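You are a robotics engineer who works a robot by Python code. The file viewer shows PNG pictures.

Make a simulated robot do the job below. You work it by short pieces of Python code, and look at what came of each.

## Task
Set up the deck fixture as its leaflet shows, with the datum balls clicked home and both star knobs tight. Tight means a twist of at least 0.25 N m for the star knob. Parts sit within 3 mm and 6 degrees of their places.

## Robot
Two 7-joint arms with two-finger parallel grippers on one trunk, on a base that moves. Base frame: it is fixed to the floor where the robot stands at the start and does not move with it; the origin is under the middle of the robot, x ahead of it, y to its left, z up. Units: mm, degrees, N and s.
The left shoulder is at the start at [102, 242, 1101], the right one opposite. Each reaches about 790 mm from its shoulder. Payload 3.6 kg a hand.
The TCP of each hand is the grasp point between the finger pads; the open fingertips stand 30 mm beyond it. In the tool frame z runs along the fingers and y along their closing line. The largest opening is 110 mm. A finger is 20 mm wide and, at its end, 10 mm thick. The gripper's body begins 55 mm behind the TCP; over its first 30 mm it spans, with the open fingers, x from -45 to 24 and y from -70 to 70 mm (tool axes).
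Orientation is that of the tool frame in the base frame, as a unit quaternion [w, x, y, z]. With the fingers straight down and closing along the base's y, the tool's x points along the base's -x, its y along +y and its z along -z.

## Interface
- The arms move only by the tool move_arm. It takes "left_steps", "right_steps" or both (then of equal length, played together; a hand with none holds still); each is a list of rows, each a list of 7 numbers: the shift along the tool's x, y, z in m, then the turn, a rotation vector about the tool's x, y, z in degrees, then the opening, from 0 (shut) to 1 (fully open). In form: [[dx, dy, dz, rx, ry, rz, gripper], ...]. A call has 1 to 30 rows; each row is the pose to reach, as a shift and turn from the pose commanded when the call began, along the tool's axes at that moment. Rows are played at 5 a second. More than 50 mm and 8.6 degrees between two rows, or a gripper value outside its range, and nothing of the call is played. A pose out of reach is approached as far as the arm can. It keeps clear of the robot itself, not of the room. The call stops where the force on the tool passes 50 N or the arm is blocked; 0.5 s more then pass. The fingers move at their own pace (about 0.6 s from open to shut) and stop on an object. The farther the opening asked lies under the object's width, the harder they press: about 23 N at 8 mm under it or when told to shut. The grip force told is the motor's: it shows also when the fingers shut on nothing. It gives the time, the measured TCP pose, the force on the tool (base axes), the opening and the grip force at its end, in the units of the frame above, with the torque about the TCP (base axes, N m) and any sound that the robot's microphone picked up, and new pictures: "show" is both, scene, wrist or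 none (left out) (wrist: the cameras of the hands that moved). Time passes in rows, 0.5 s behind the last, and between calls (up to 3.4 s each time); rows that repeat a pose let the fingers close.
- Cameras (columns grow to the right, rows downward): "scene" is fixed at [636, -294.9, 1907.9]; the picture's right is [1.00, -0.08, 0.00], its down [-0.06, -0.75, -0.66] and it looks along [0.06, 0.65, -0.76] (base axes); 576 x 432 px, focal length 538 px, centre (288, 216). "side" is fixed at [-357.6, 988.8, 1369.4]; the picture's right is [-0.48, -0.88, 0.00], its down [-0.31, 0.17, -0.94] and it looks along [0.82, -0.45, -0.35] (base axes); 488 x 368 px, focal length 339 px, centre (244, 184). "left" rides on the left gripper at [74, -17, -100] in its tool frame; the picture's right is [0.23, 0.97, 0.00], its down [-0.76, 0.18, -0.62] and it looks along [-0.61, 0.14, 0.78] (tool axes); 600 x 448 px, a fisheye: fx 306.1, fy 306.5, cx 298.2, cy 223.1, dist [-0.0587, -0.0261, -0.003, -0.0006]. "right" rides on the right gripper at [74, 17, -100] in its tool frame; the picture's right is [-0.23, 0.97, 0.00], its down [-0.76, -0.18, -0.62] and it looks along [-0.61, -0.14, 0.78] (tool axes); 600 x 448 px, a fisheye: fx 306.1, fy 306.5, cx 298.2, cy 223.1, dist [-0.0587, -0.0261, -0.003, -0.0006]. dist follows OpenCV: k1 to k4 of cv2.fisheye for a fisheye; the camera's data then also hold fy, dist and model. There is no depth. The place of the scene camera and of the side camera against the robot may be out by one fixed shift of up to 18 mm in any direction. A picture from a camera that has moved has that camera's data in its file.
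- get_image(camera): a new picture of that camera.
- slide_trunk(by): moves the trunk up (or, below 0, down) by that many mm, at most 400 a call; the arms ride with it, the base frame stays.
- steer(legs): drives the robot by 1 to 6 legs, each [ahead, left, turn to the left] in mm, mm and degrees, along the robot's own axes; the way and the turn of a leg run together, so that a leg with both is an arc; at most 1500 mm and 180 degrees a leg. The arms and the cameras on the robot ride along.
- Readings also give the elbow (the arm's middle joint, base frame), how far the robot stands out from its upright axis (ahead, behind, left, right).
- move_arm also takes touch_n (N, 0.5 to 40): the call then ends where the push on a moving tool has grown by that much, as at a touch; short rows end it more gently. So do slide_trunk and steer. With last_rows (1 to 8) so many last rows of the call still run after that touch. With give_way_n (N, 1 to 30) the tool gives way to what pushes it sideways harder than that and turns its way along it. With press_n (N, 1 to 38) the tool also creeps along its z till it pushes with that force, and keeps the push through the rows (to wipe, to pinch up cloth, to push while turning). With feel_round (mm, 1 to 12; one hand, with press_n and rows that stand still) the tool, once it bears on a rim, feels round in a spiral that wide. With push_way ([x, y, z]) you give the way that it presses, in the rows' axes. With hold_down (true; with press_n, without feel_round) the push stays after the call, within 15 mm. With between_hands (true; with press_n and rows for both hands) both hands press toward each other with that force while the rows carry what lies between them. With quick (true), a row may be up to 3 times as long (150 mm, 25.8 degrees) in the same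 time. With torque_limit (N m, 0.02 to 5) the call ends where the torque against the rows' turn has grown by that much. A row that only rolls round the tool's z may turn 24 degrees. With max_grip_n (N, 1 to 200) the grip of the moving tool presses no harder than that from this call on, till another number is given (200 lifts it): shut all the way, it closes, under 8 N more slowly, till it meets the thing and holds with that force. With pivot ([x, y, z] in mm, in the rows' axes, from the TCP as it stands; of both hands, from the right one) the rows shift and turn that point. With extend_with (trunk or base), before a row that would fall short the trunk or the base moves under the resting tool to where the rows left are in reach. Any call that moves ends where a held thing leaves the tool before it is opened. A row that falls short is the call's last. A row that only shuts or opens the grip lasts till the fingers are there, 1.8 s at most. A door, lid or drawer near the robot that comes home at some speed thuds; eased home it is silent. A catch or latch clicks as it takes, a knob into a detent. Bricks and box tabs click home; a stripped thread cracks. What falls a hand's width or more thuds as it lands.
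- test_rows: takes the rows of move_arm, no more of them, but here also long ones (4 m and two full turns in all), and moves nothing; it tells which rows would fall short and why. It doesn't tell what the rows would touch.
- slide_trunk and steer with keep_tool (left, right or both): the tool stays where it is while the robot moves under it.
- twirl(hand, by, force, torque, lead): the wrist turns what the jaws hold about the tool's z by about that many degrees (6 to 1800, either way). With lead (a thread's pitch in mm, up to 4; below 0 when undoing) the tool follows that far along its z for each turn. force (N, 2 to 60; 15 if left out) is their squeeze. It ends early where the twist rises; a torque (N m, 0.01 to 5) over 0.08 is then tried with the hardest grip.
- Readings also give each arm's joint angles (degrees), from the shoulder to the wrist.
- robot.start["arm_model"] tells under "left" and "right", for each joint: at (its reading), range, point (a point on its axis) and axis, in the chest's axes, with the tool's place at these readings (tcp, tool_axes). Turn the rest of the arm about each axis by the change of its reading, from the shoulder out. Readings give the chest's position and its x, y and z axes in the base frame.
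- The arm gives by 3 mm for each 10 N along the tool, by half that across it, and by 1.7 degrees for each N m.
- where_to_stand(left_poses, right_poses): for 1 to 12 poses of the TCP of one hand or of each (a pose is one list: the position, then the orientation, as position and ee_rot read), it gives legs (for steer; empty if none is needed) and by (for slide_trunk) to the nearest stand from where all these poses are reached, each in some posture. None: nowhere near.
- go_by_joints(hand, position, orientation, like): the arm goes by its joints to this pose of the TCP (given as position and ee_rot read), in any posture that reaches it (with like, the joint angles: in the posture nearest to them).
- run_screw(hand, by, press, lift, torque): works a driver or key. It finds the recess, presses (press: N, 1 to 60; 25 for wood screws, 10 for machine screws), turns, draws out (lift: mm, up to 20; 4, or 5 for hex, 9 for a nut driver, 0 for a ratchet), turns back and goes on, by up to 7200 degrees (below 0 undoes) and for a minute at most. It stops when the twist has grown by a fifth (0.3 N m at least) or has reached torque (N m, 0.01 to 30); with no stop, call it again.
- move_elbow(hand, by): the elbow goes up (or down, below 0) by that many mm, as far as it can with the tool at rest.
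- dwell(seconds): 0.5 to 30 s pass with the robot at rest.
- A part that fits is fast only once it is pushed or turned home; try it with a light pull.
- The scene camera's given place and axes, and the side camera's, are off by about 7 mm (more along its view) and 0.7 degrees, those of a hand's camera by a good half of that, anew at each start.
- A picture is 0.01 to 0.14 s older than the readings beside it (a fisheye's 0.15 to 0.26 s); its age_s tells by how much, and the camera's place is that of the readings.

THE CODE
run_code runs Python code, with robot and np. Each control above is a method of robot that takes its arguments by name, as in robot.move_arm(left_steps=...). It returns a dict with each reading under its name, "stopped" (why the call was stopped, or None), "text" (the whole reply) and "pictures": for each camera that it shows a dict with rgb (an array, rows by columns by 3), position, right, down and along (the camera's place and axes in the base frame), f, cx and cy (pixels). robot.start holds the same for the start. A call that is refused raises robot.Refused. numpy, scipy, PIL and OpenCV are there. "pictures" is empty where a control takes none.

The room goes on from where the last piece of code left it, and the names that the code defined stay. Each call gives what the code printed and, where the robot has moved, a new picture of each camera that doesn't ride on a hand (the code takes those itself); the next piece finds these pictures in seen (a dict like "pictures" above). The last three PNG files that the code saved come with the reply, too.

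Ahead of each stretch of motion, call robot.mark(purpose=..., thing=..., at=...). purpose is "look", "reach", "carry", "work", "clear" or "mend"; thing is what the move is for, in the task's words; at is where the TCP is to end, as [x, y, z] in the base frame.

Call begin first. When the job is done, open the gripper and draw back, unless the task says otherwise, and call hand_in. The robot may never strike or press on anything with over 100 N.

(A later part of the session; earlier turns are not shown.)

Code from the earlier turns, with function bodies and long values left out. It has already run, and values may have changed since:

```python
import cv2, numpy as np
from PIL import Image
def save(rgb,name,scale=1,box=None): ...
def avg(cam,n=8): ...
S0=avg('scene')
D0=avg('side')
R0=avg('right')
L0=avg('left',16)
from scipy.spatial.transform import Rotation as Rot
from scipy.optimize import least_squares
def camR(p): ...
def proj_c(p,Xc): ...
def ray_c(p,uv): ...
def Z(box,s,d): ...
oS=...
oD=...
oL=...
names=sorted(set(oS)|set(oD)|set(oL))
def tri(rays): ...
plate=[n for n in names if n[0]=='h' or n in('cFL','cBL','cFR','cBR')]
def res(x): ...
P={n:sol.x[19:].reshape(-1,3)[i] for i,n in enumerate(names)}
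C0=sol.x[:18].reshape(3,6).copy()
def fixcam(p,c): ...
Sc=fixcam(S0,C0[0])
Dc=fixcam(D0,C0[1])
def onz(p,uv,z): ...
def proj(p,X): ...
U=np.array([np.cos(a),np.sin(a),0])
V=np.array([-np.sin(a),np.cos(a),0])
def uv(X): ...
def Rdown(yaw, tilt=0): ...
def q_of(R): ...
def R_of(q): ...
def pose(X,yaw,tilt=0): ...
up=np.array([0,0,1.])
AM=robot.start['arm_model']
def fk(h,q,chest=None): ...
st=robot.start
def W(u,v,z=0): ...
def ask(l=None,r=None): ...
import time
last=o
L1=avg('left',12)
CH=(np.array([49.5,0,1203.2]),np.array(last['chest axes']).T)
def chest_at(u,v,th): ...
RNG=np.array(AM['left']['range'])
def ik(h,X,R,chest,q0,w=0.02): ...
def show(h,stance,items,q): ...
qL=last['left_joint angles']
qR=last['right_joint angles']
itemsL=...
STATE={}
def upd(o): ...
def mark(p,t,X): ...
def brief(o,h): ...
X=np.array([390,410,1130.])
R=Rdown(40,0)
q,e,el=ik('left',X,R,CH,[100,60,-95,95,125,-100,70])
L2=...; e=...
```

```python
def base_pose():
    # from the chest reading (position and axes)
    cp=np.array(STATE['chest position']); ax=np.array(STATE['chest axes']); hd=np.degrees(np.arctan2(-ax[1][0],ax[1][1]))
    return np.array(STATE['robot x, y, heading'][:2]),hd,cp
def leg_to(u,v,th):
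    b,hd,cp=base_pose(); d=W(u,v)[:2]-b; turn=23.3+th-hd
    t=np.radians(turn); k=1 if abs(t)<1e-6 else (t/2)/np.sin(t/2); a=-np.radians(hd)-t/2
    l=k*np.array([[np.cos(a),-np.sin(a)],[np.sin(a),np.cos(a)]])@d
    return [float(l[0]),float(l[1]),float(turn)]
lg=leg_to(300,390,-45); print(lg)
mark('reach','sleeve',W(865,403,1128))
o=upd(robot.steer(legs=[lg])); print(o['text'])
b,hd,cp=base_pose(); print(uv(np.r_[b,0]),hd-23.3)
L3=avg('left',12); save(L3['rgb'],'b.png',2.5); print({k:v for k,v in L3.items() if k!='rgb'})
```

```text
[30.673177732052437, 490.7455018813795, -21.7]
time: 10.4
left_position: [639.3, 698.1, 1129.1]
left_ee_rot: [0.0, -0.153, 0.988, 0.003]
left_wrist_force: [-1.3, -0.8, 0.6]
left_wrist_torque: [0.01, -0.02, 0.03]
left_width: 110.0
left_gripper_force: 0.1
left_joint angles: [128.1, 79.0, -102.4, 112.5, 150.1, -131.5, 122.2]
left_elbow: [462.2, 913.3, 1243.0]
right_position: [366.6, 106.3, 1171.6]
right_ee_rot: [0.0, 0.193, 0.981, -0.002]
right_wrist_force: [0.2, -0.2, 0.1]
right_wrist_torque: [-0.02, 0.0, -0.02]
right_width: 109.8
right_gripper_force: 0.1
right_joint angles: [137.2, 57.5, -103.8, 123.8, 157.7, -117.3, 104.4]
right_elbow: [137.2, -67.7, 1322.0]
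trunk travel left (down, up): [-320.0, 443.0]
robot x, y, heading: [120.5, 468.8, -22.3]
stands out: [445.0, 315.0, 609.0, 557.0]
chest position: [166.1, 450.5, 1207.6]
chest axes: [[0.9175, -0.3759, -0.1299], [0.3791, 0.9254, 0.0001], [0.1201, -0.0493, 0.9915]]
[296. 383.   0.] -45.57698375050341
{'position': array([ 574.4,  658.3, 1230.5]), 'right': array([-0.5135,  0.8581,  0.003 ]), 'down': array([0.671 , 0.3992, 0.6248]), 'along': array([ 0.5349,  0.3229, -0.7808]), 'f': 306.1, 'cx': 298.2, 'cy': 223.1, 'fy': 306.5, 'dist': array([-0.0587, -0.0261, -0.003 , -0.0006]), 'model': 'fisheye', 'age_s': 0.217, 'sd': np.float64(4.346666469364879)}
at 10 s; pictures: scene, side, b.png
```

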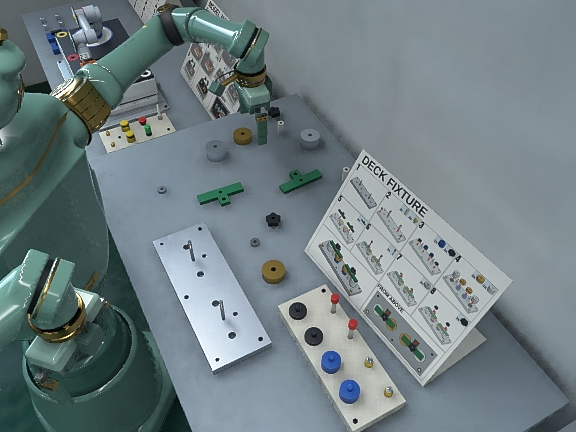

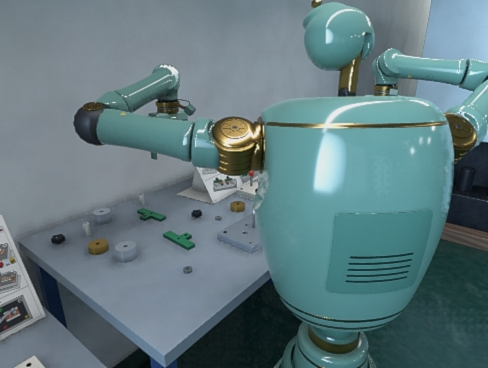

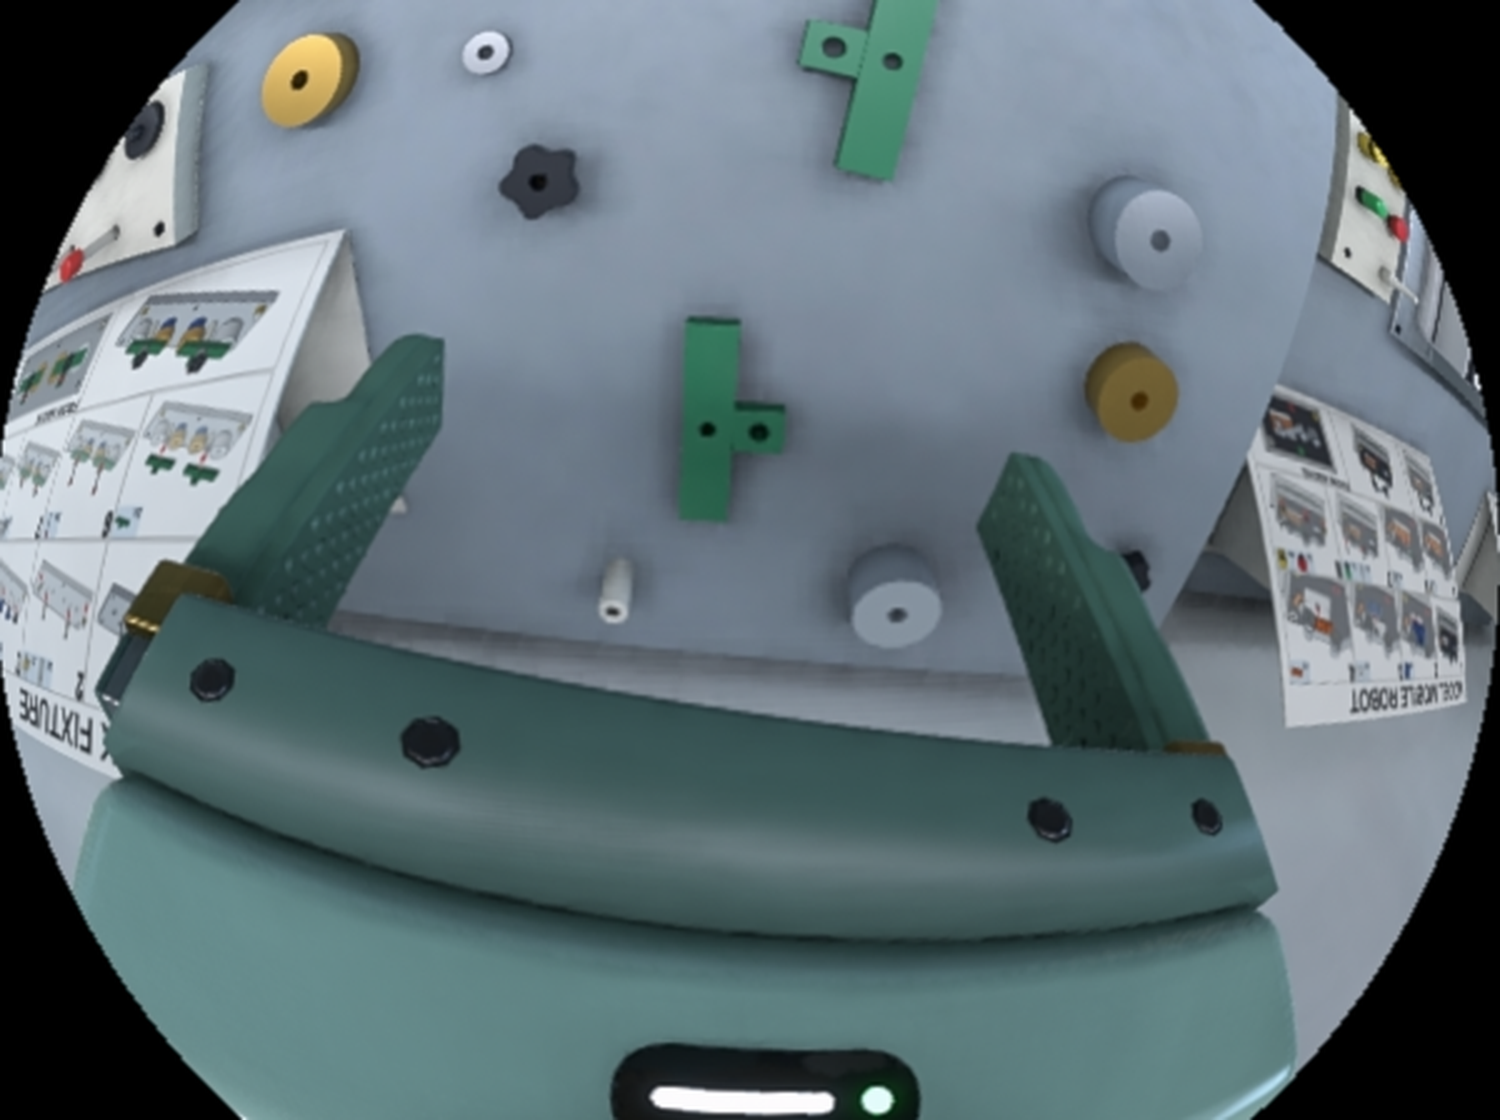

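```python
from scipy.ndimage import map_coordinates, gaussian_filter1d
from PIL import ImageDraw
MOUNT={'left':np.zeros(6),'right':np.zeros(6)}   # camera-frame shift (mm) and rotation (deg)
def cal(p,h,m=None):
    m=MOUNT[h] if m is None else m
    q=dict(p); R0=camR(p); R=R0@Rot.from_rotvec(np.radians(m[3:])).as_matrix()
    q['position']=p['position']+R0@m[:3]; q['right'],q['down'],q['along']=R.T; return q
def samp(p,X):
    sh=X.shape[:-1]; px=proj(p,X.reshape(-1,3))
    return np.stack([map_coordinates(p['rgb'][...,c],[px[:,1]-0.5,px[:,0]-0.5],order=3 if len(px)>0 else 1,mode='nearest') for c in range(3)],-1).reshape(sh+(3,))
def patch(p,C,half,n=240,ex=None,ey=None):
    ex=-V if ex is None else ex; ey=-U if ey is None else ey
    g=(np.arange(n)+.5)/n*2*half-half
    return samp(p,C+g[None,:,None]*ex+g[:,None,None]*ey)
def fitcirc(p,C,r,band=1.5,arc=None,fixr=False,it=3,ex=None,ey=None):
    C=np.array(C,float); ex=U if ex is None else ex; ey=V if ey is None else ey
    for k in range(it):
        if arc is None: th=np.linspace(0,2*np.pi,72,endpoint=False)
        else: th=np.concatenate([np.radians(np.arange(a0,a1,4.)) for a0,a1 in arc])
        rr=r+np.linspace(-band,band,41); rr=rr[rr>0.2]
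        D=np.cos(th)[:,None]*ex+np.sin(th)[:,None]*ey
        I=samp(p,C+D[:,None,:]*rr[None,:,None])
        G=np.linalg.norm(gaussian_filter1d(I,1.5,axis=1,order=1,mode='nearest'),axis=2)
        j=G.argmax(1); w=G.max(1); ok=(j>1)&(j<len(rr)-2)
        pts=np.c_[np.cos(th),np.sin(th)]*rr[j][:,None]; pts=pts[ok]; w=np.sqrt(np.minimum(w[ok]/np.median(w[ok]),1.5))
        f=lambda x:w*(np.linalg.norm(pts-x[:2],axis=1)-(r if fixr else x[2]))
        s=least_squares(f,[0,0,r],loss='cauchy',f_scale=0.15)
        P3=C+pts[:,:1]*ex+pts[:,1:]*ey
        C=C+s.x[0]*ex+s.x[1]*ey
        if not fixr: r=s.x[2]
        if k==0: band=max(min(band,1.5),band*0.6)
    return C,r,float(np.median(np.abs(s.fun))),P3
def tile(p,C,r,P3=None,label='',half=None,n=200):
    half=half or max(r*1.7,r+4); im=Image.fromarray(np.clip(patch(p,C,half,n),0,255).astype(np.uint8)); d=ImageDraw.Draw(im); s=n/2/half
    for t in np.linspace(0,2*np.pi,24,endpoint=False):
        x,y=n/2+r*s*np.cos(t),n/2+r*s*np.sin(t); d.ellipse([x-1,y-1,x+1,y+1],fill=(255,0,0))
    d.text((2,2),label,fill=(255,255,0)); return im
def sheet(ims,name,cols=7):
    n=ims[0].width; rows=(len(ims)+cols-1)//cols; S=Image.new('RGB',(n*min(cols,len(ims)),ims[0].height*rows))
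    for i,im in enumerate(ims): S.paste(im,(n*(i%cols),ims[0].height*(i//cols)))
    S.save(name)
RAD=dict(hbL=3.5,hbR=3.5,hiL=7,hiR=7,hoL=7,hoR=7,hpL=4.7,hpR=4.7,boF=4.5,boBL=4.5,boBR=4.5,br1=26,br2=26,g1=26,g2=26,w1=11,w2=11,c1=4.5,c2=4.5,c1t=5.5,c2t=5.5,s1=8,s2=8,k1=4,k2=4)
OBS=[] # (hand, pic, {name: px})
def measure(h,p,d,ims=None,tag=''):
    pc=cal(p,h); out={}
    for n,px in d.items():
        C=P[n] if px is None else onz(pc,px,P[n][2])
        try: C,r,e,P3=fitcirc(pc,C,RAD[n],band=2.0)
        except Exception as ex: print(n,'fail',ex); continue
        out[n]=proj(pc,C)[0]
        if ims is not None: ims.append(tile(pc,C,r,label=f'{tag}{n} r{r:.2f} e{e:.2f}'))
    return out
ims=[]
m0=measure('left',L0,{n:oL[n] for n in ['hbR','hoR','hpR','hiR','hiL','hpL','hoL','hbL','boF','boBL','boBR','br1','w1','w2','c1','c1t','c2','c2t']},ims,'0 ')
m1=measure('left',L1,Z((0,0),2.5,dict(hbR=(373,120),hoR=(413,170),hpR=(465,197),hiR=(519,160),hiL=(637,157),hoL=(761,162),boF=(578,94),boBL=(805,229),boBR=(376,232),br1=(550,344),w1=(1043,218),c1=(916,353),c1t=(884,347),c2=(812,552),c2t=(843,552),g2=(921,648),s2=(755,654))),ims,'1 ')
sheet(ims,'a.png'); ims=[]
m2=measure('left',L2,Z((0,0),2.5,dict(hbR=(308,155),hoR=(332,255),hpR=(384,327),hiR=(471,312),hiL=(625,381),hpL=(678,458),hoL=(776,453),hbL=(884,413),boF=(588,260),boBL=(787,546),boBR=(263,314),br1=(429,542),w2=(581,591),c1=(836,686),c1t=(805,672))),ims,'2 ')
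m3=measure('left',L3,Z((0,0),2.5,dict(br1=(299,80),w2=(485,52),c1=(892,61),c1t=(833,47),c2=(707,429),c2t=(759,432),g1=(1160,240),br2=(1139,400),g2=(897,614),s2=(613,610),k1=(538,182))),ims,'3 ')
sheet(ims,'b.png')
S3=avg('scene',4); save(S3['rgb'],'c.png',6,(40,120,200,340))
```

```text
at 10 s; pictures: a.png, b.png, c.png
```

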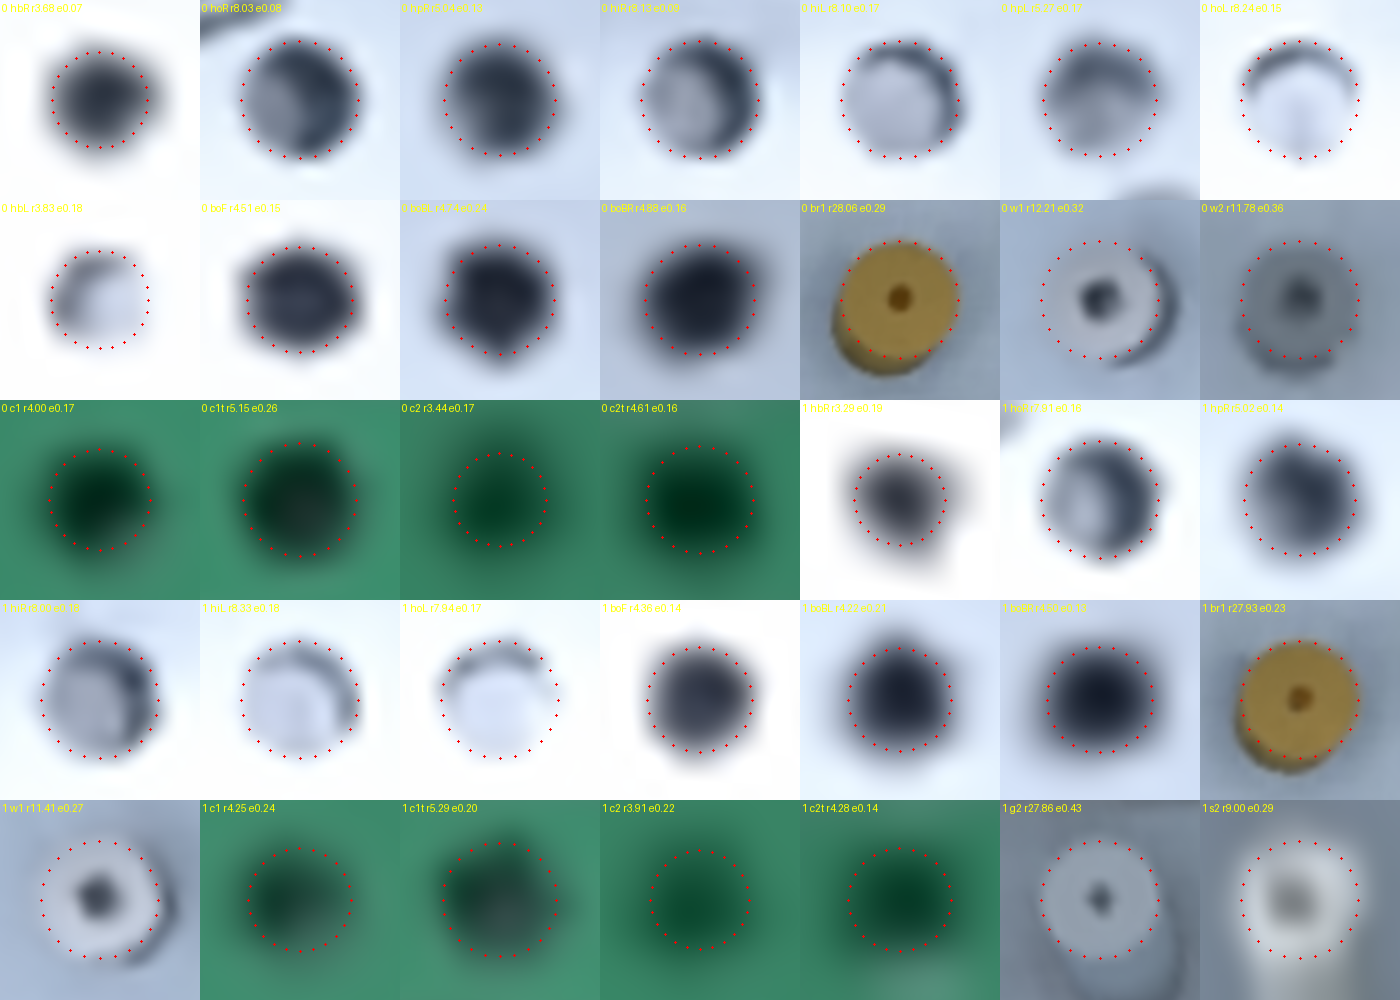

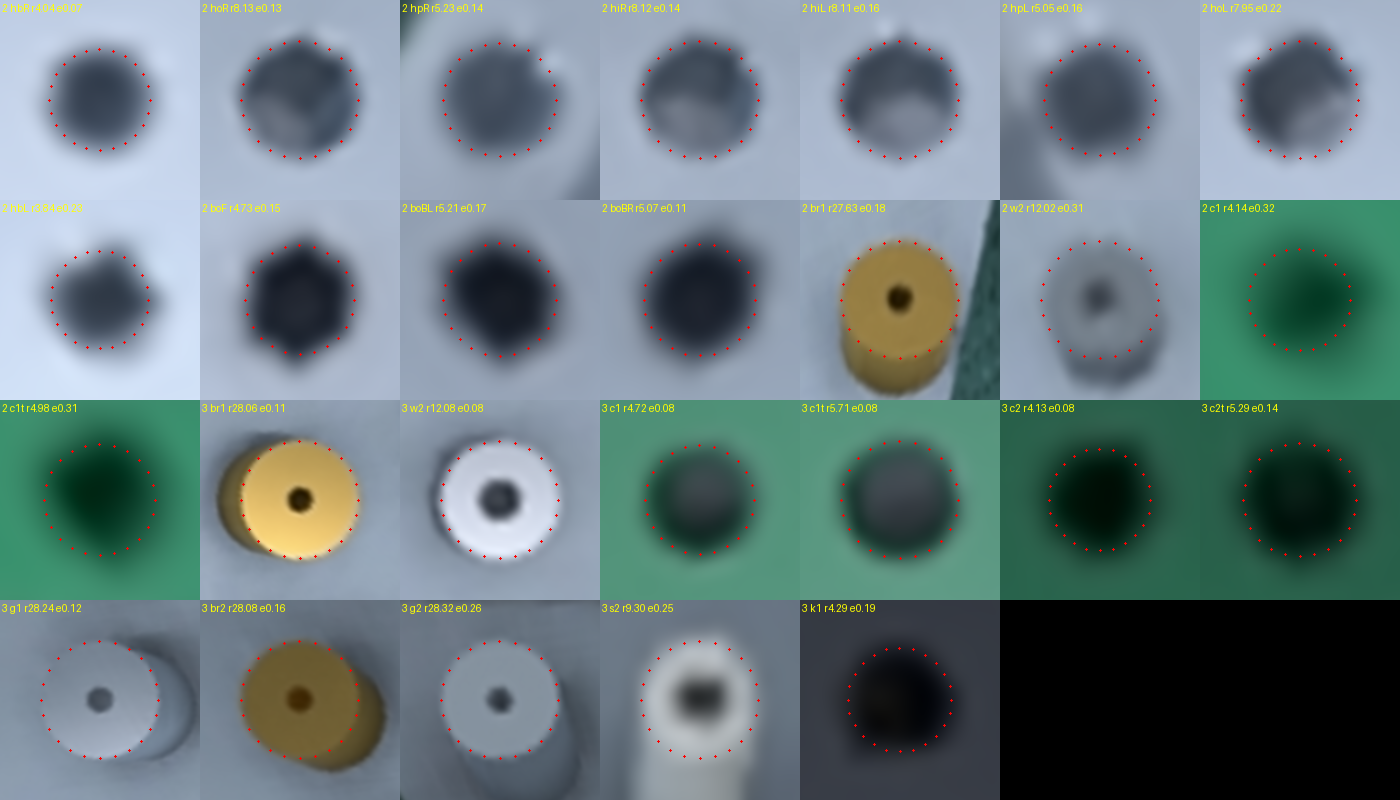

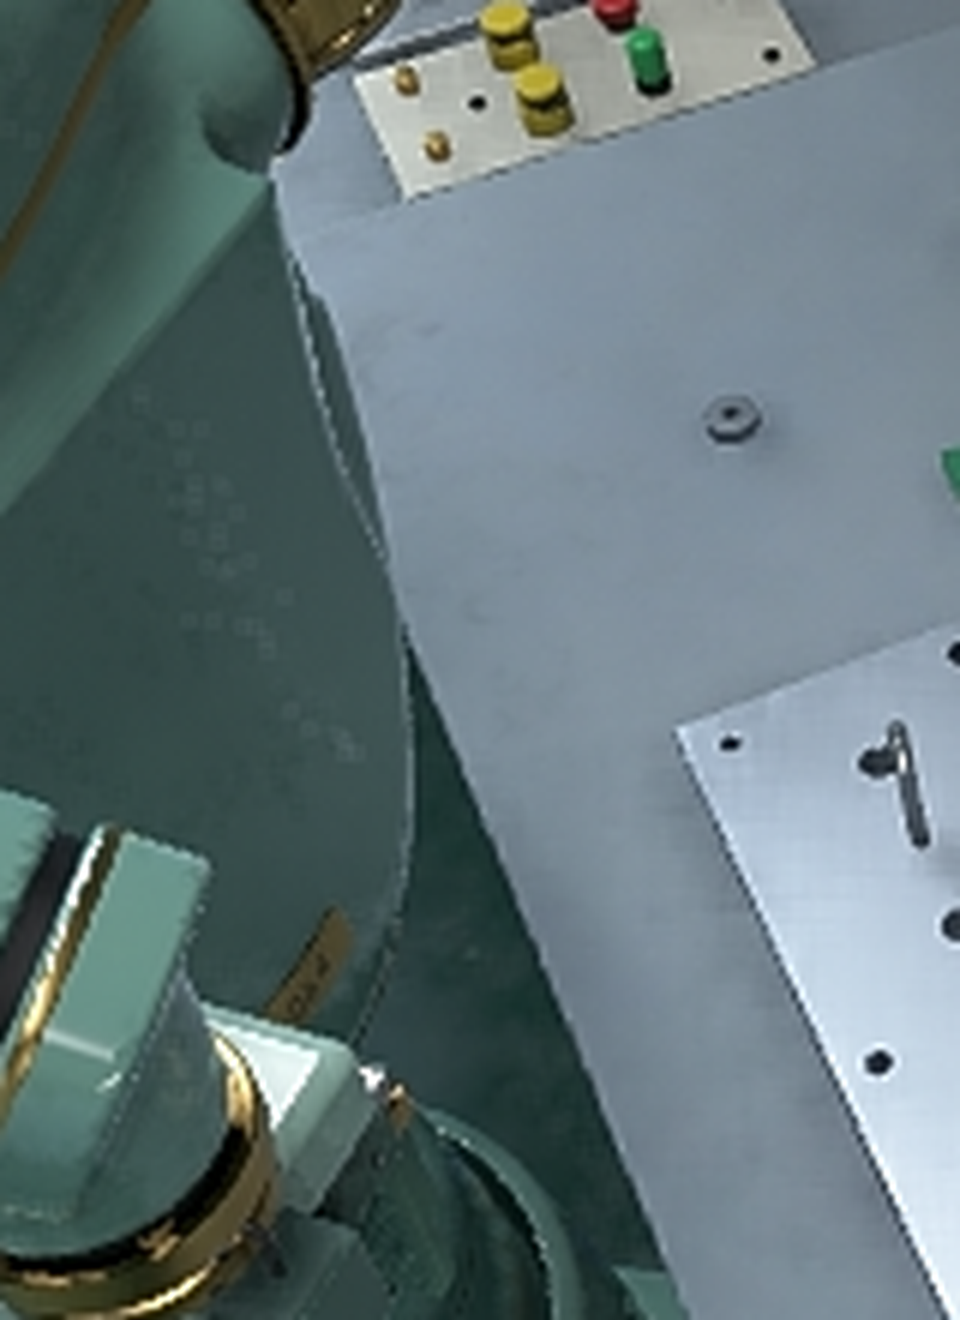

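```python
RAD.update(hbL=4,hbR=4,hiL=8.1,hiR=8.1,hoL=8.1,hoR=8.1,hpL=5.2,hpR=5.2,boF=5,boBL=5,boBR=5,br1=28,br2=28,g1=28,g2=28,w1=12,w2=12,s1=9,s2=9)
oL2={k:v for k,v in oL.items() if k in('stL','stR','sbL','sbR','cFL','cBL','cFR','cBR','k1','g1','g2','rbR','bl1','bl2','bk2','ba1','ba2')}
OBS=[dict(h='left',p=L0,o=m0,s=0.2,o2=oL2),dict(h='left',p=L1,o=m1,s=0.2,o2=Z((0,0),2.5,dict(k1=(720,427),g1=(1069,438),rbR=(188,346)))),dict(h='left',p=L2,o=m2,s=0.2,o2=Z((0,0),2.5,dict(rbR=(50,331)))),dict(h='left',p=L3,o=m3,s=0.2,o2=Z((0,0),2.5,dict(rbL=(160,229))))]
FIX=[(S0,oS),(D0,oD)]
PR=[]  # priors: (name, axis, value, sigma)
def BA(verbose=True,sp=0.3,sr=0.07):
    global Sc,Dc,ZPL
    nm=sorted(set(sum([list(v['o'])+list(v.get('o2',{})) for v in OBS],[]))|set(oS)|set(oD))
    ix={n:i for i,n in enumerate(nm)}; nv=len(OBS)
    pl=[ix[n] for n in plate]
    def unpack(x): return x[:12].reshape(2,6),x[12:24].reshape(2,6),x[24],x[25:25+6*nv].reshape(nv,6),x[25+6*nv:].reshape(-1,3)
    X00=np.array([P[n] for n in nm]); R0s=[camR(v['p']) for v in OBS]; Rf=[camR(p) for p,o in FIX]
    def res(x):
        c,m,zp,e,X=unpack(x); r=[]
        for i,(p,o) in enumerate(FIX):
            R=Rf[i]@Rot.from_rotvec(np.radians(c[i,3:])).as_matrix(); t=p['position']+c[i,:3]
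            r.append(((proj_c(p,(X[[ix[n] for n in o]]-t)@R)-np.array(list(o.values())))/0.3).ravel())
            r.append(c[i,:3]/12); r.append(c[i,3:]/0.5)
        r.append((m[:,:3]/2.5).ravel()); r.append((m[:,3:]/0.35).ravel())
        for i,v in enumerate(OBS):
            mm=m[0 if v['h']=='left' else 1]+e[i]; R=R0s[i]@Rot.from_rotvec(np.radians(mm[3:])).as_matrix(); t=v['p']['position']+R0s[i]@mm[:3]
            for o,s in((v['o'],v['s']),(v.get('o2',{}),0.5)):
                if o: r.append(((proj_c(v['p'],(X[[ix[n] for n in o]]-t)@R)-np.array(list(o.values())))/s).ravel())
            r.append(e[i,:3]/sp); r.append(e[i,3:]/sr)
        r.append((X[pl,2]-zp)/0.05); r.append(((X-X00)/30).ravel())
        r.append(np.array([(X[ix[n],a]-val)/s for n,a,val,s in PR if n in ix]))
        for fn in EXTRA: r.append(fn(m,X,ix))
        return np.concatenate(r)
    x0=np.r_[BAS['c'].ravel(),MOUNT['left'],MOUNT['right'],P['hiL'][2],np.zeros(6*nv),X00.ravel()]
    s=least_squares(res,x0,loss='soft_l1',max_nfev=25,x_scale='jac')
    c,m,zp,e,X=unpack(s.x); BAS['c']=c; MOUNT['left']=m[0].copy(); MOUNT['right']=m[1].copy(); ZPL=zp
    for n in nm: P[n]=X[ix[n]].copy()
    Sc=fixcam(S0,c[0]); Dc=fixcam(D0,c[1])
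    sd=np.sqrt(np.diag(np.linalg.inv(s.jac.T@s.jac))); sc,sm,sz,se,sX=unpack(sd)
    BAS['sd']={n:sX[ix[n]] for n in nm}; BAS['e']=e
    if verbose:
        print('rms',np.sqrt(np.mean(s.fun**2)).round(2),'plate z',zp.round(2),sz.round(2)); print('mount',m.round(2),'\nsd',sm.round(2)); print('view err',e[-4:].round(2))
BAS={'c':C0[:2].copy()}; EXTRA=[]
t0=time.time(); BA(); print(time.time()-t0)
def uvf(X): return np.array([X@U,X@V,X[2]]).round(1)
for n in names: print(n,uvf(P[n]),BAS['sd'][n].round(1))
# does the camera's given place follow the readings?
Rt=R_of(STATE['left_ee_rot']); print(Rt.inv().apply(L3['position']-np.array(STATE['left_position'])), (Rt.inv().as_matrix()@camR(L3)).T.round(4))
```

```text
rms 0.47 plate z 875.26 2.75
mount [[-0.81  0.33  2.53 -0.24 -0.21 -0.1 ]
 [-0.   -0.    0.    0.    0.   -0.  ]] 
sd [[1.89 1.93 2.55 0.11 0.12 0.15]
 [2.5  2.5  2.5  0.35 0.35 0.35]]
view err [[-0.24 -0.    0.72 -0.06 -0.02 -0.04]
 [ 0.16 -0.04 -1.21  0.05  0.05  0.03]
 [ 0.08  0.15 -0.08 -0.03  0.01 -0.07]
 [-0.04 -0.09  0.13  0.02 -0.04  0.08]]
4.286550998687744
ba1 [ 854.2 -159.6  900.4] [1.7 1.7 3.1]
ba2 [ 853.9 -229.   900.7] [1.8 1.7 3.2]
bk1 [784.7  15.  902.1] [1.7 1.8 3. ]
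bk2 [783.7 -54.8 901.2] [1.7 1.7 3. ]
bl1 [ 784.7 -124.1  914.8] [1.7 1.7 3.1]
bl2 [ 784.6 -193.2  915.2] [1.8 1.7 3.1]
boBL [682.8 340.2 877.8] [1.8 1.9 2.8]
boBR [684.5  -2.9 877. ] [1.6 1.6 2.9]
boF [582.2 168.5 876.5] [1.7 1.7 2.8]
br1 [790.2 146.5 876.2] [1.6 1.7 2.8]
br2 [928.4 621.1 876.8] [2.2 2.6 2.9]
c1 [781.  443.5 867.2] [1.9 2.1 2.8]
c1t [779.4 415.9 866.6] [1.9 2.  2.8]
c2 [993.7 382.6 866.9] [1.9 2.1 3. ]
c2t [991.8 410.3 867.5] [2.  2.1 3. ]
cBL [700.8 358.2 875.3] [2.  2.1 2.7]
cBR [702.6 -20.4 875.3] [1.7 1.7 2.7]
cFL [565.1 357.7 875.3] [2.1 2.2 2.7]
cFR [567.1 -22.2 875.3] [1.7 1.8 2.7]
g1 [830.8 591.8 891. ] [2.2 2.4 2.9]
g2 [1092.9  510.6  890.9] [2.2 2.5 3.1]
hbL [583.5 340.7 875.3] [1.9 2.  2.7]
hbR [585.   -3.1 875.3] [1.7 1.7 2.7]
hiL [633.9 213.5 875.3] [1.7 1.8 2.7]
hiR [634.1 123.7 875.3] [1.6 1.7 2.7]
hoL [633.5 303.4 875.3] [1.8 1.9 2.7]
hoR [634.6  33.8 875.3] [1.6 1.6 2.7]
hpL [661.7 258.6 875.3] [1.8 1.8 2.7]
hpR [662.3  78.8 875.3] [1.6 1.6 2.7]
k1 [860.8 288.  876.4] [1.7 1.8 2.9]
k2 [1057.7  675.1  878.6] [2.6 2.8 3.1]
r1 [852.5 -21.5 945.8] [1.7 2.  3.2]
r2 [853.6 -89.9 943.3] [1.7 1.8 3.1]
rbL [861.7  35.5 884.5] [1.6 1.7 2.9]
rbR [ 766.9 -245.7  885.6] [1.8 1.7 3. ]
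s1 [1040.6  593.7  896. ] [2.4 2.6 3.1]
s2 [1108.6  337.7  894.4] [2.1 2.1 3. ]
sbL [633.6 257.9 875.8] [1.8 1.9 2.9]
sbR [634.3  78.8 875. ] [1.7 1.7 2.9]
stL [633.5 258.4 946.8] [1.8 1.9 2.8]
stR [634.7  78.2 947.3] [1.7 1.7 2.9]
w1 [646.9 531.1 862.4] [2.1 2.4 2.9]
w2 [791.7 251.6 862.3] [1.7 1.8 2.8]
[  73.80498138  -17.70406278 -101.57460748] [[ 0.2299  0.9732  0.0025]
 [-0.7609  0.1813 -0.623 ]
 [-0.6068  0.1413  0.7822]]
at 10 s; pictures: none, as the robot has not moved
```

```python
MT={'left':np.array([74.,-17,-100]),'right':np.array([74.,17,-100])}
def nomR(h):
    s=1 if h=='left' else -1
    r=np.array([s*17,74,0.]); r/=np.linalg.norm(r)
    al=np.array([-0.6065,s*0.1412,0.7824]); al/=np.linalg.norm(al)
    r=np.array([s*0.2267,0.974,0]); r-=al*(al@r); r/=np.linalg.norm(r)
    return np.array([r,np.cross(al,r),al]).T
MR={h:nomR(h) for h in MT}
def tool_from_cam(p,h):
    Rt=camR(p)@MR[h].T; return p['position']-Rt@MT[h],Rt
for p,h,pos,q in[(L0,'left',st['left_position'],st['left_ee_rot']),(R0,'right',st['right_position'],st['right_ee_rot']),(L1,'left',last['left_position'],last['left_ee_rot']),(L2,'left',[390.3,409.3,1128.3],[0.001,-0.341,0.94,0.002]),(L3,'left',STATE['left_position'],STATE['left_ee_rot'])]:
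    t,Rt=tool_from_cam(p,h); print(t.round(2),(t-pos).round(2),np.degrees((Rot.from_matrix(Rt)*R_of(q).inv()).as_rotvec()).round(2))
def toolcam(h,m=None):
    p=dict(L0); p['position']=MT[h].copy(); p['right'],p['down'],p['along']=MR[h].T; return cal(p,h,m)
def overlay(rgb,pts,box,scale,name=None,gain=1,lines=None):
    im=Image.fromarray(np.clip(rgb*gain,0,255).astype(np.uint8)).crop(box); im=im.resize((int(im.width*scale),int(im.height*scale)),Image.BICUBIC); d=ImageDraw.Draw(im)
    for x,y in pts:
        x=(x-box[0])*scale;y=(y-box[1])*scale; d.ellipse([x-1.5,y-1.5,x+1.5,y+1.5],fill=(255,0,0))
    if name: im.save(name)
    return im
tc=toolcam('left')
def fingerpts(w):
    pts=[]
    for s in(-1,1):
        for x in(-10,10):
            for z in np.arange(30,-30,-5): pts.append([x,s*w/2,z])
        pts.append([0,s*w/2,30]); pts.append([10,s*(w/2+10),30])
    return np.array(pts,float)
px=proj(tc,fingerpts(110))
A=(L0['rgb']+L1['rgb']+L3['rgb'])/3
overlay(A,px,(90,120,200,260),8,'a.png',1.3); overlay(A,px,(380,165,490,305),8,'b.png',1.3)
```

```text
[ 456.87  517.14 1238.88] [0.37 0.24 0.08] [-0.16 -0.1   0.09]
[ 362.95 -242.23 1071.64] [ 0.85 -0.03 -0.56] [ 0.08 -0.02  0.02]
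[ 459.11  516.83 1337.86] [ 2.41 -0.37  2.36] [ 0.05 -0.01  0.03]
[ 390.77  409.08 1130.23] [ 0.47 -0.22  1.93] [-0.04  0.15  0.  ]
[ 639.74  697.49 1130.7 ] [ 0.44 -0.61  1.6 ] [-0.11 -0.09  0.19]
at 10 s; pictures: a.png, b.png
```

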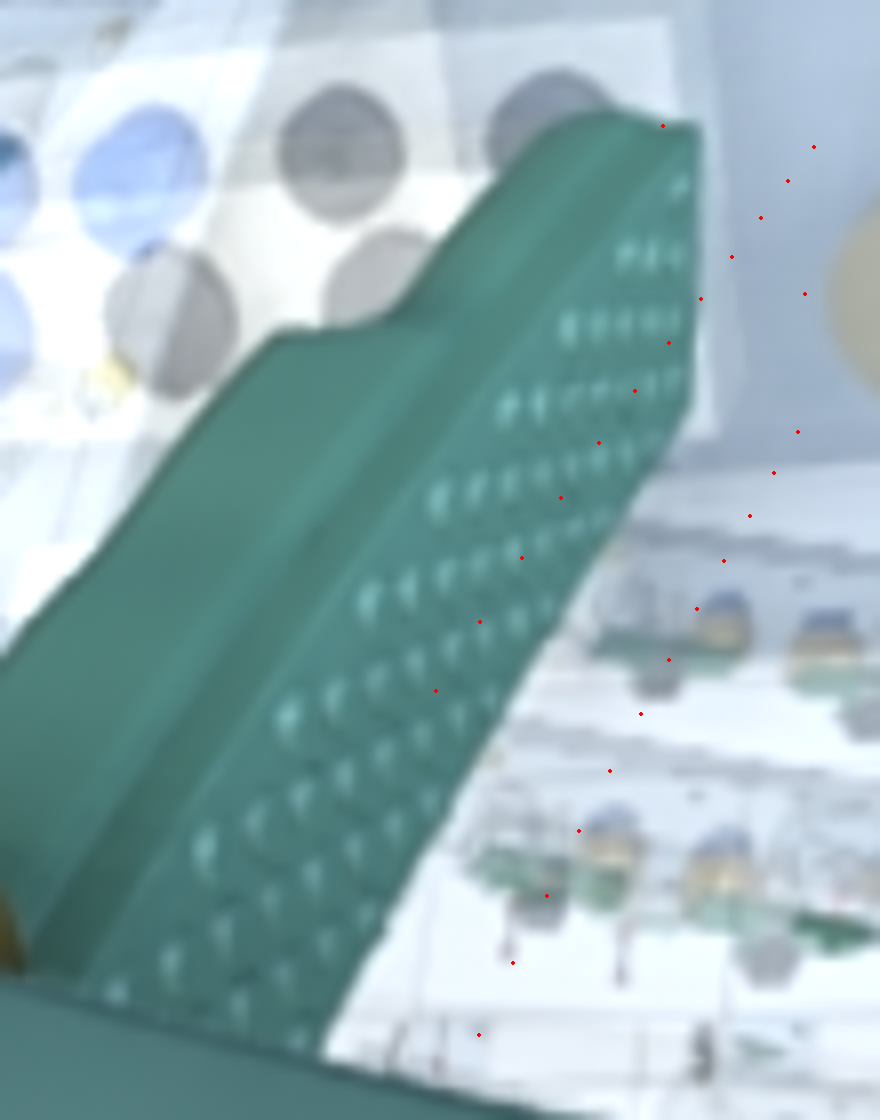

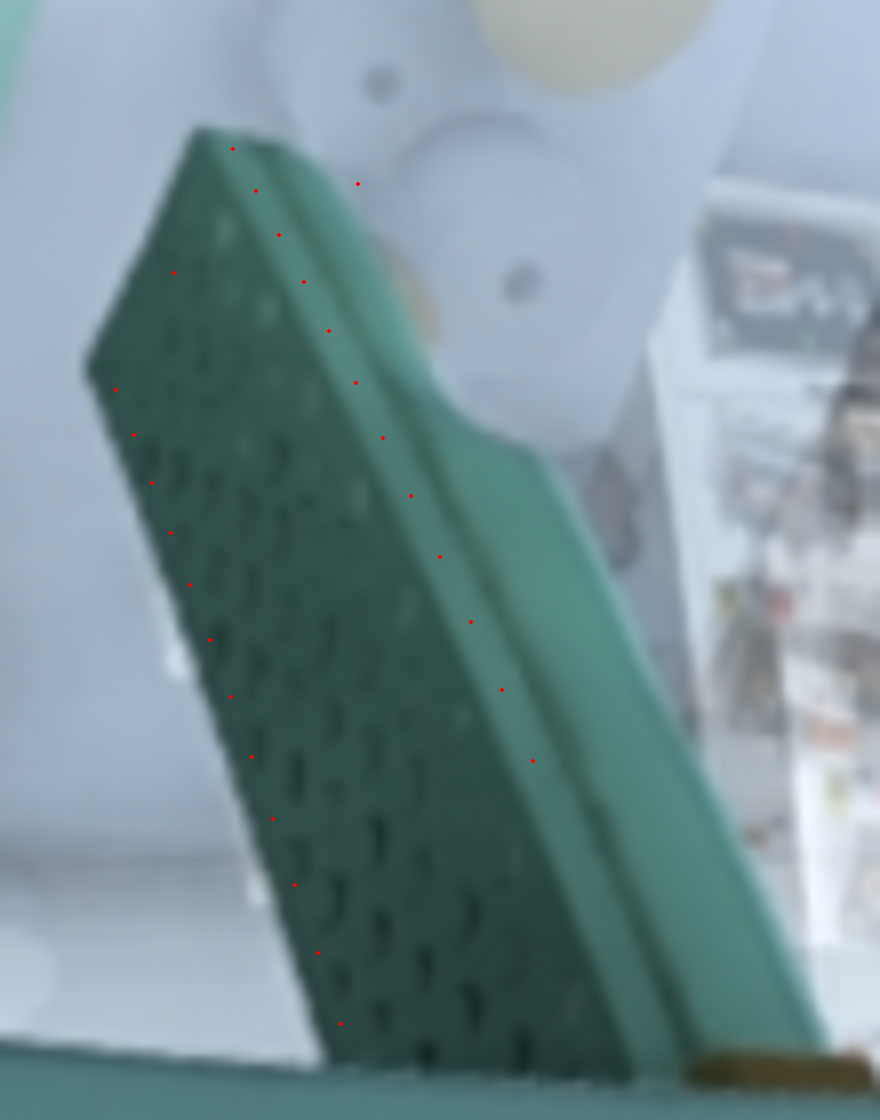

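```python
FING={'left':[([10,-55,30],(177.9,135.5)),([-10,-55,30],(176.6,170.6)),([10,55,30],(404.6,180.9)),([-10,55,30],(390.4,211.0))],'right':[]}
def fingres(m,X=None,ix=None):
    r=[]
    for i,h in enumerate(('left','right')):
        if FING[h]:
            r.append(((proj(toolcam(h,m[i]),np.array([a for a,b in FING[h]],float))-np.array([b for a,b in FING[h]]))/0.5).ravel())
    return np.concatenate(r)
s=least_squares(lambda x:fingres([np.r_[x,MOUNT['left'][3:]],None]),np.zeros(3)); print(s.x,s.fun.round(1)*0.5, 'tool frame',MR['left']@s.x)
EXTRA=[fingres]
BA()
print(fingres([MOUNT['left'],None]).round(1)*0.5)
for n in names: print(n,uvf(P[n]),BAS['sd'][n].round(1))
```

```text
[3.93147643 0.99323404 8.91734292] [ 0.2  -1.15  0.15  0.65  0.15 -0.5  -0.65  1.1 ] tool frame [-5.27414239  5.26444997  6.35853867]
rms 0.58 plate z 870.2 1.14
mount [[ 4.07  1.18  8.86 -0.13 -0.29  0.09]
 [ 0.   -0.    0.   -0.    0.    0.  ]] 
sd [[0.4  0.42 0.42 0.12 0.13 0.12]
 [2.5  2.5  2.5  0.35 0.35 0.35]]
view err [[-0.05 -0.06  0.06 -0.01  0.01 -0.03]
 [ 0.24 -0.05 -2.02  0.07  0.08  0.04]
 [-0.16  0.32  0.04 -0.11 -0.06 -0.11]
 [-0.11 -0.18  0.16  0.04 -0.07  0.06]]
[ 0.2  -0.55  0.25  1.25  0.15 -0.7  -0.5   1.  ]
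ba1 [ 855.7 -155.2  894.8] [1.7 1.4 1.7]
ba2 [ 855.2 -224.7  895. ] [1.8 1.5 1.9]
bk1 [786.6  19.8 896.8] [1.3 1.3 1.7]
bk2 [785.5 -50.  895.8] [1.5 1.2 1.6]
bl1 [ 786.3 -119.4  909.4] [1.6 1.4 1.8]
bl2 [ 785.9 -188.7  909.7] [1.7 1.4 1.7]
boBL [685.7 345.8 872.7] [0.8 0.7 1.2]
boBR [686.2   2.1 871.8] [1.2 0.9 1.3]
boF [584.3 174.2 871.5] [0.8 0.6 1.3]
br1 [792.5 151.5 871.2] [1.  0.8 1.2]
br2 [932.5 626.3 871.6] [1.3 1.5 1.4]
c1 [784.4 449.  862.2] [0.9 0.8 1.2]
c1t [782.6 421.3 861.6] [0.9 0.8 1.2]
c2 [997.2 387.2 861.3] [1.4 1.1 1.4]
c2t [995.3 415.1 862. ] [1.4 1.1 1.5]
cBL [703.8 363.7 870.2] [1.1 1.1 1.1]
cBR [704.3 -15.4 870.2] [1.3 1.1 1.1]
cFL [567.9 363.9 870.2] [1.1 1.1 1.1]
cFR [568.6 -16.8 870.2] [1.2 1.1 1.1]
g1 [834.7 597.3 885.9] [1.1 1.2 1.3]
g2 [1096.9  515.   885.4] [1.6 1.5 1.5]
hbL [586.2 346.7 870.2] [0.7 0.7 1.1]
hbR [586.5   2.3 870.2] [1.  0.9 1.1]
hiL [636.3 219.1 870.2] [0.8 0.6 1.1]
hiR [636.2 129.1 870.2] [0.9 0.7 1.1]
hoL [636.1 309.1 870.2] [0.7 0.7 1.1]
hoR [636.3  39.1 870.2] [1.  0.8 1.1]
hpL [664.3 264.1 870.2] [0.8 0.7 1.1]
hpR [664.2  84.1 870.2] [1.  0.7 1.1]
k1 [863.7 292.9 871.1] [1.  0.8 1.3]
k2 [1062.1  680.   873.3] [1.8 1.8 1.7]
r1 [854.5 -17.  940.4] [1.5 1.5 1.9]
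r2 [855.4 -85.5 937.9] [1.6 1.4 1.8]
rbL [863.8  40.  879.2] [1.4 1.2 1.4]
rbR [ 767.9 -241.2  880.3] [1.7 1.5 1.7]
s1 [1044.8  598.4  890.7] [1.7 1.6 1.6]
s2 [1112.   341.9  888.8] [1.8 1.2 1.5]
sbL [636.2 263.6 870.8] [0.9 0.8 1.4]
sbR [636.2  84.1 869.9] [1.1 0.9 1.5]
stL [636.2 264.  941.9] [0.8 0.7 1.3]
stR [636.8  83.5 942.4] [1.  0.9 1.4]
w1 [650.3 537.2 857.6] [0.9 1.  1.4]
w2 [794.4 256.7 857.3] [0.9 0.7 1.2]
at 10 s; pictures: none, as the robot has not moved
```

```python
from scipy.special import comb
PIC={}; CUR={}; GRIP={'left':1.0,'right':1.0}
def look(h,n=8):
    p=avg(h,n); PIC[h]=p; CUR[h]=tool_from_cam(p,h); return p
def cur(h):
    CUR[h]=tool_from_cam(robot.get_image(camera=h)['pictures'][h],h); return CUR[h]
def RY(yaw,tilt=0): return Rdown(23.3+yaw,tilt).as_matrix()
def blend(pts,rad):
    pts=[np.array(p,float) for p in pts]; out=[pts[0]]
    for i in range(1,len(pts)-1):
        a,b,c=pts[i-1:i+2]; r=rad[i-1] if np.ndim(rad) else rad
        la,lc=np.linalg.norm(a-b),np.linalg.norm(c-b)
        ra,rc=(r if np.ndim(r) else (r,r))
        p0=b+(a-b)/la*min(ra,la*(0.999 if i==1 else 0.5)); p1=b+(c-b)/lc*min(rc,lc*(0.999 if i==len(pts)-2 else 0.5))
        out+= [(1-t)**2*p0+2*t*(1-t)*b+t*t*p1 for t in np.linspace(0,1,25)]
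    out.append(pts[-1]); return np.array(out)
def sstep(x,a,b): x=np.clip((x-a)/(b-a),0,1); return x*x*(3-2*x)
def plan(h,pts,R1=None,w=None,rad=60,vmax=42,acc=11,rot=(0,1),grip=(0,1),pre=None,post=None,nmin=2,start=None):
    """rows along a blended polyline from the present pose; w in mm; pre/post: openings (mm) of rows held at start/end"""
    t0,R0=start or cur(h); R1=R0 if R1 is None else R1
    C=blend([t0]+list(pts),rad); s=np.r_[0,np.cumsum(np.linalg.norm(np.diff(C,axis=0),axis=1))]; Ln=max(s[-1],1e-6)
    rv=np.degrees(Rot.from_matrix(R0.T@R1).as_rotvec()); ang=np.linalg.norm(rv)
    g0=GRIP[h]; rows=[]
    for x in (pre or []): g0=x/110; rows.append([0,0,0,0,0,0,g0])
    g1=g0 if w is None else w/110
    for n in range(nmin,40):
        k=np.arange(n)+.5; v=np.minimum(np.minimum(k,n-k)*acc,vmax)
        if v.sum()<Ln: continue
        f=np.cumsum(v)/v.sum(); fr=np.clip((f-rot[0])/(rot[1]-rot[0]),0,1); fr=0.6*fr+0.4*sstep(f,*rot)
        if ang*np.diff(np.r_[0,fr]).max()<8.3: break
    for a,b in zip(f,fr):
        X=np.array([np.interp(a*Ln,s,C[:,i]) for i in range(3)])
        rows.append(list(R0.T@(X-t0)/1000)+list(rv*b)+[g0+(g1-g0)*sstep(a,*grip)])
    for x in (post or []): rows.append(rows[-1][:6]+[x/110])
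    return [[float(x) for x in r] for r in rows]
def run(h,rows,test=True,quiet=False,**kw):
    if test:
        t=robot.test_rows(**{h+'_steps':rows})
        if 'fall short' in t['text'] and 'would fall short' in t['text'] and any('would fall short' in k for k in t):
            print('NOT RUN:',t['text']); raise SystemExit
    o=upd(robot.move_arm(**{h+'_steps':rows},**kw)); GRIP[h]=rows[-1][6]
    if not quiet: brief(o,h)
    return o
def tcp_for(G,R,zg,xg=0): return G-R@np.array([xg,0,zg])
R=RY(-10,14); G=P['s2']-up*11
T=tcp_for(G,R,19)+up*42
t0,_=cur('left')
rows=plan('left',[T+up*70-U*25,T],R,w=44,rad=120,rot=(0,.85),grip=(0,.7))
print(len(rows),robot.test_rows(left_steps=rows)['text'])
mark('reach','sleeve',T)
o=run('left',rows)
p=look('left'); print('target',T.round(2),'cam-derived',CUR['left'][0].round(2),np.degrees(Rot.from_matrix(R.T@CUR['left'][1]).as_rotvec()).round(2))
overlay(p['rgb'],proj(cal(p,'left'),[P[n] for n in('s2','g2','c2','c2t')]),(0,0,600,330),2.5,'a.png')
```

```text
12 every row is in reach
t 13.2 stop None | pos [881.6, 754.3, 936.3] uv [1108.1  344.1] F [0.4, 0.2, 0.9] T [0.03, 0.0, 0.03] w 44.1 g 0.1 q [90.6, 52.4, -96.5, 47.2, 110.0, -78.5, 54.5]
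    left joints allow a turn about the tool's z of : [220.0, -120.0]
target [881.61 752.82 938.23] cam-derived [882.39 754.06 938.21] [ 0.21  0.12 -0.11]
at 13 s; pictures: scene, side, a.png
```

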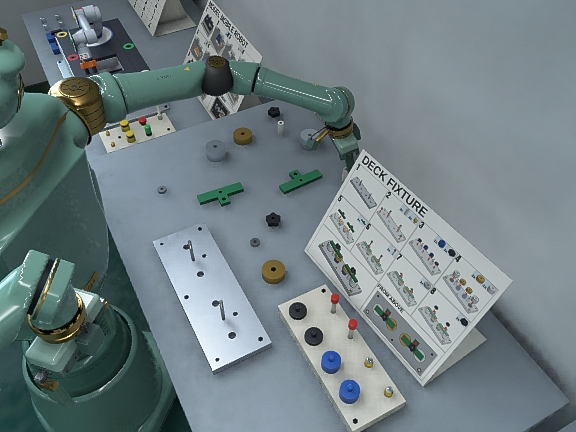

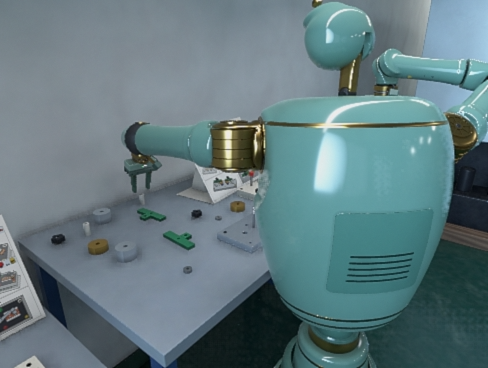

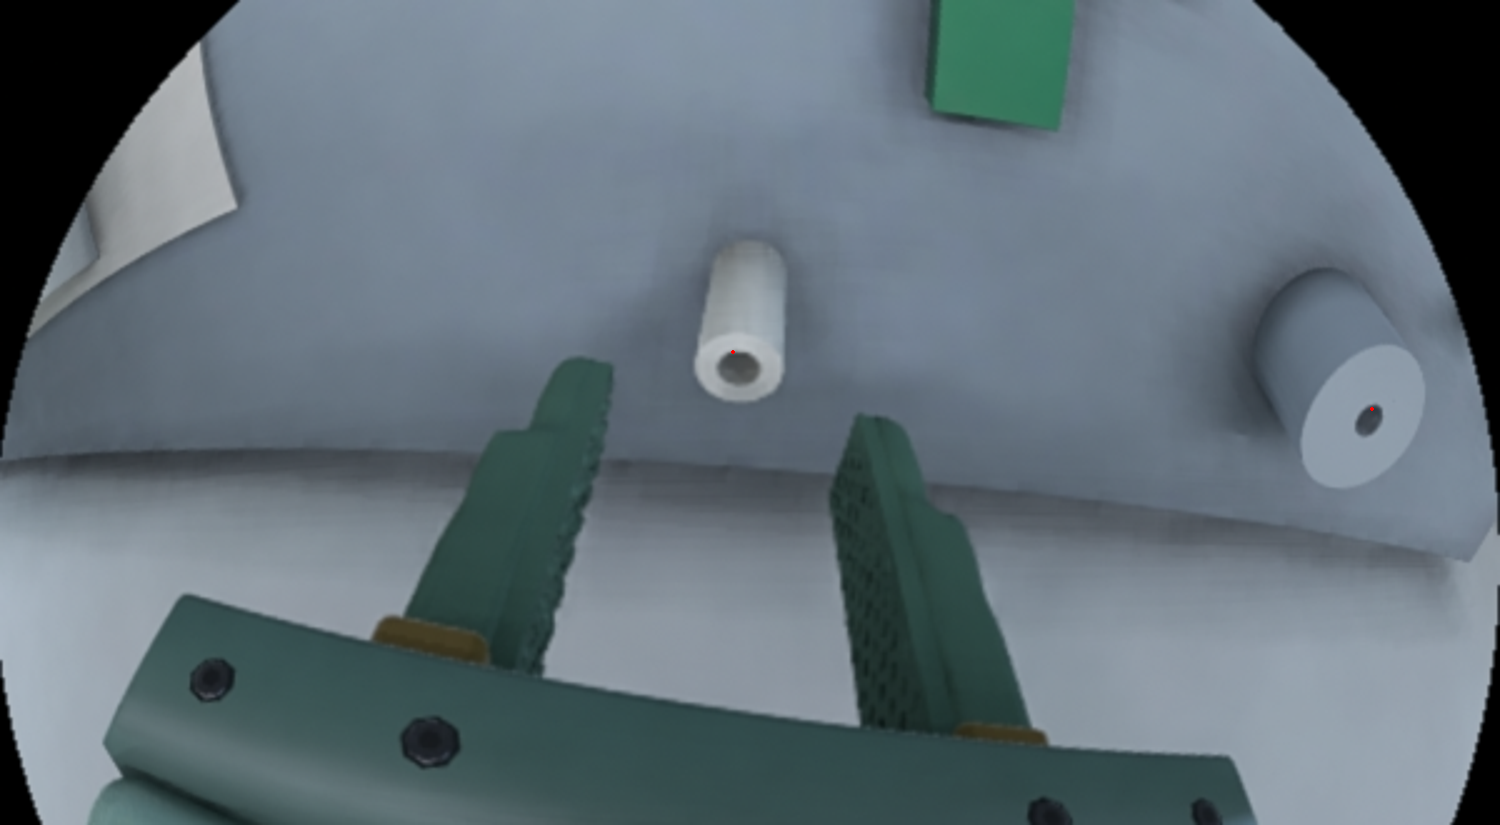

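```python
L4=look('left',16); ims=[]
RAD['s2']=4.7
m4=measure('left',L4,Z((0,0),2.5,dict(s2=(738,368),g2=(1368,420))),ims,'4 ')
pc=cal(L4,'left'); C,r,e,_=fitcirc(pc,onz(pc,m4['s2'],P['s2'][2]),9.3); ims.append(tile(pc,C,r,label=f'{r:.2f}')); print(m4,proj(pc,C))
sheet(ims,'a.png')
overlay(L4['rgb'],proj(toolcam('left'),fingerpts(44.1)),(190,85,400,290),6,'b.png',1.5)
```

```text
{'s2': array([295.54713214, 147.49682764]), 'g2': array([547.76189269, 168.38179   ])} [[295.5030478  147.39827884]]
at 13 s; pictures: a.png, b.png
```

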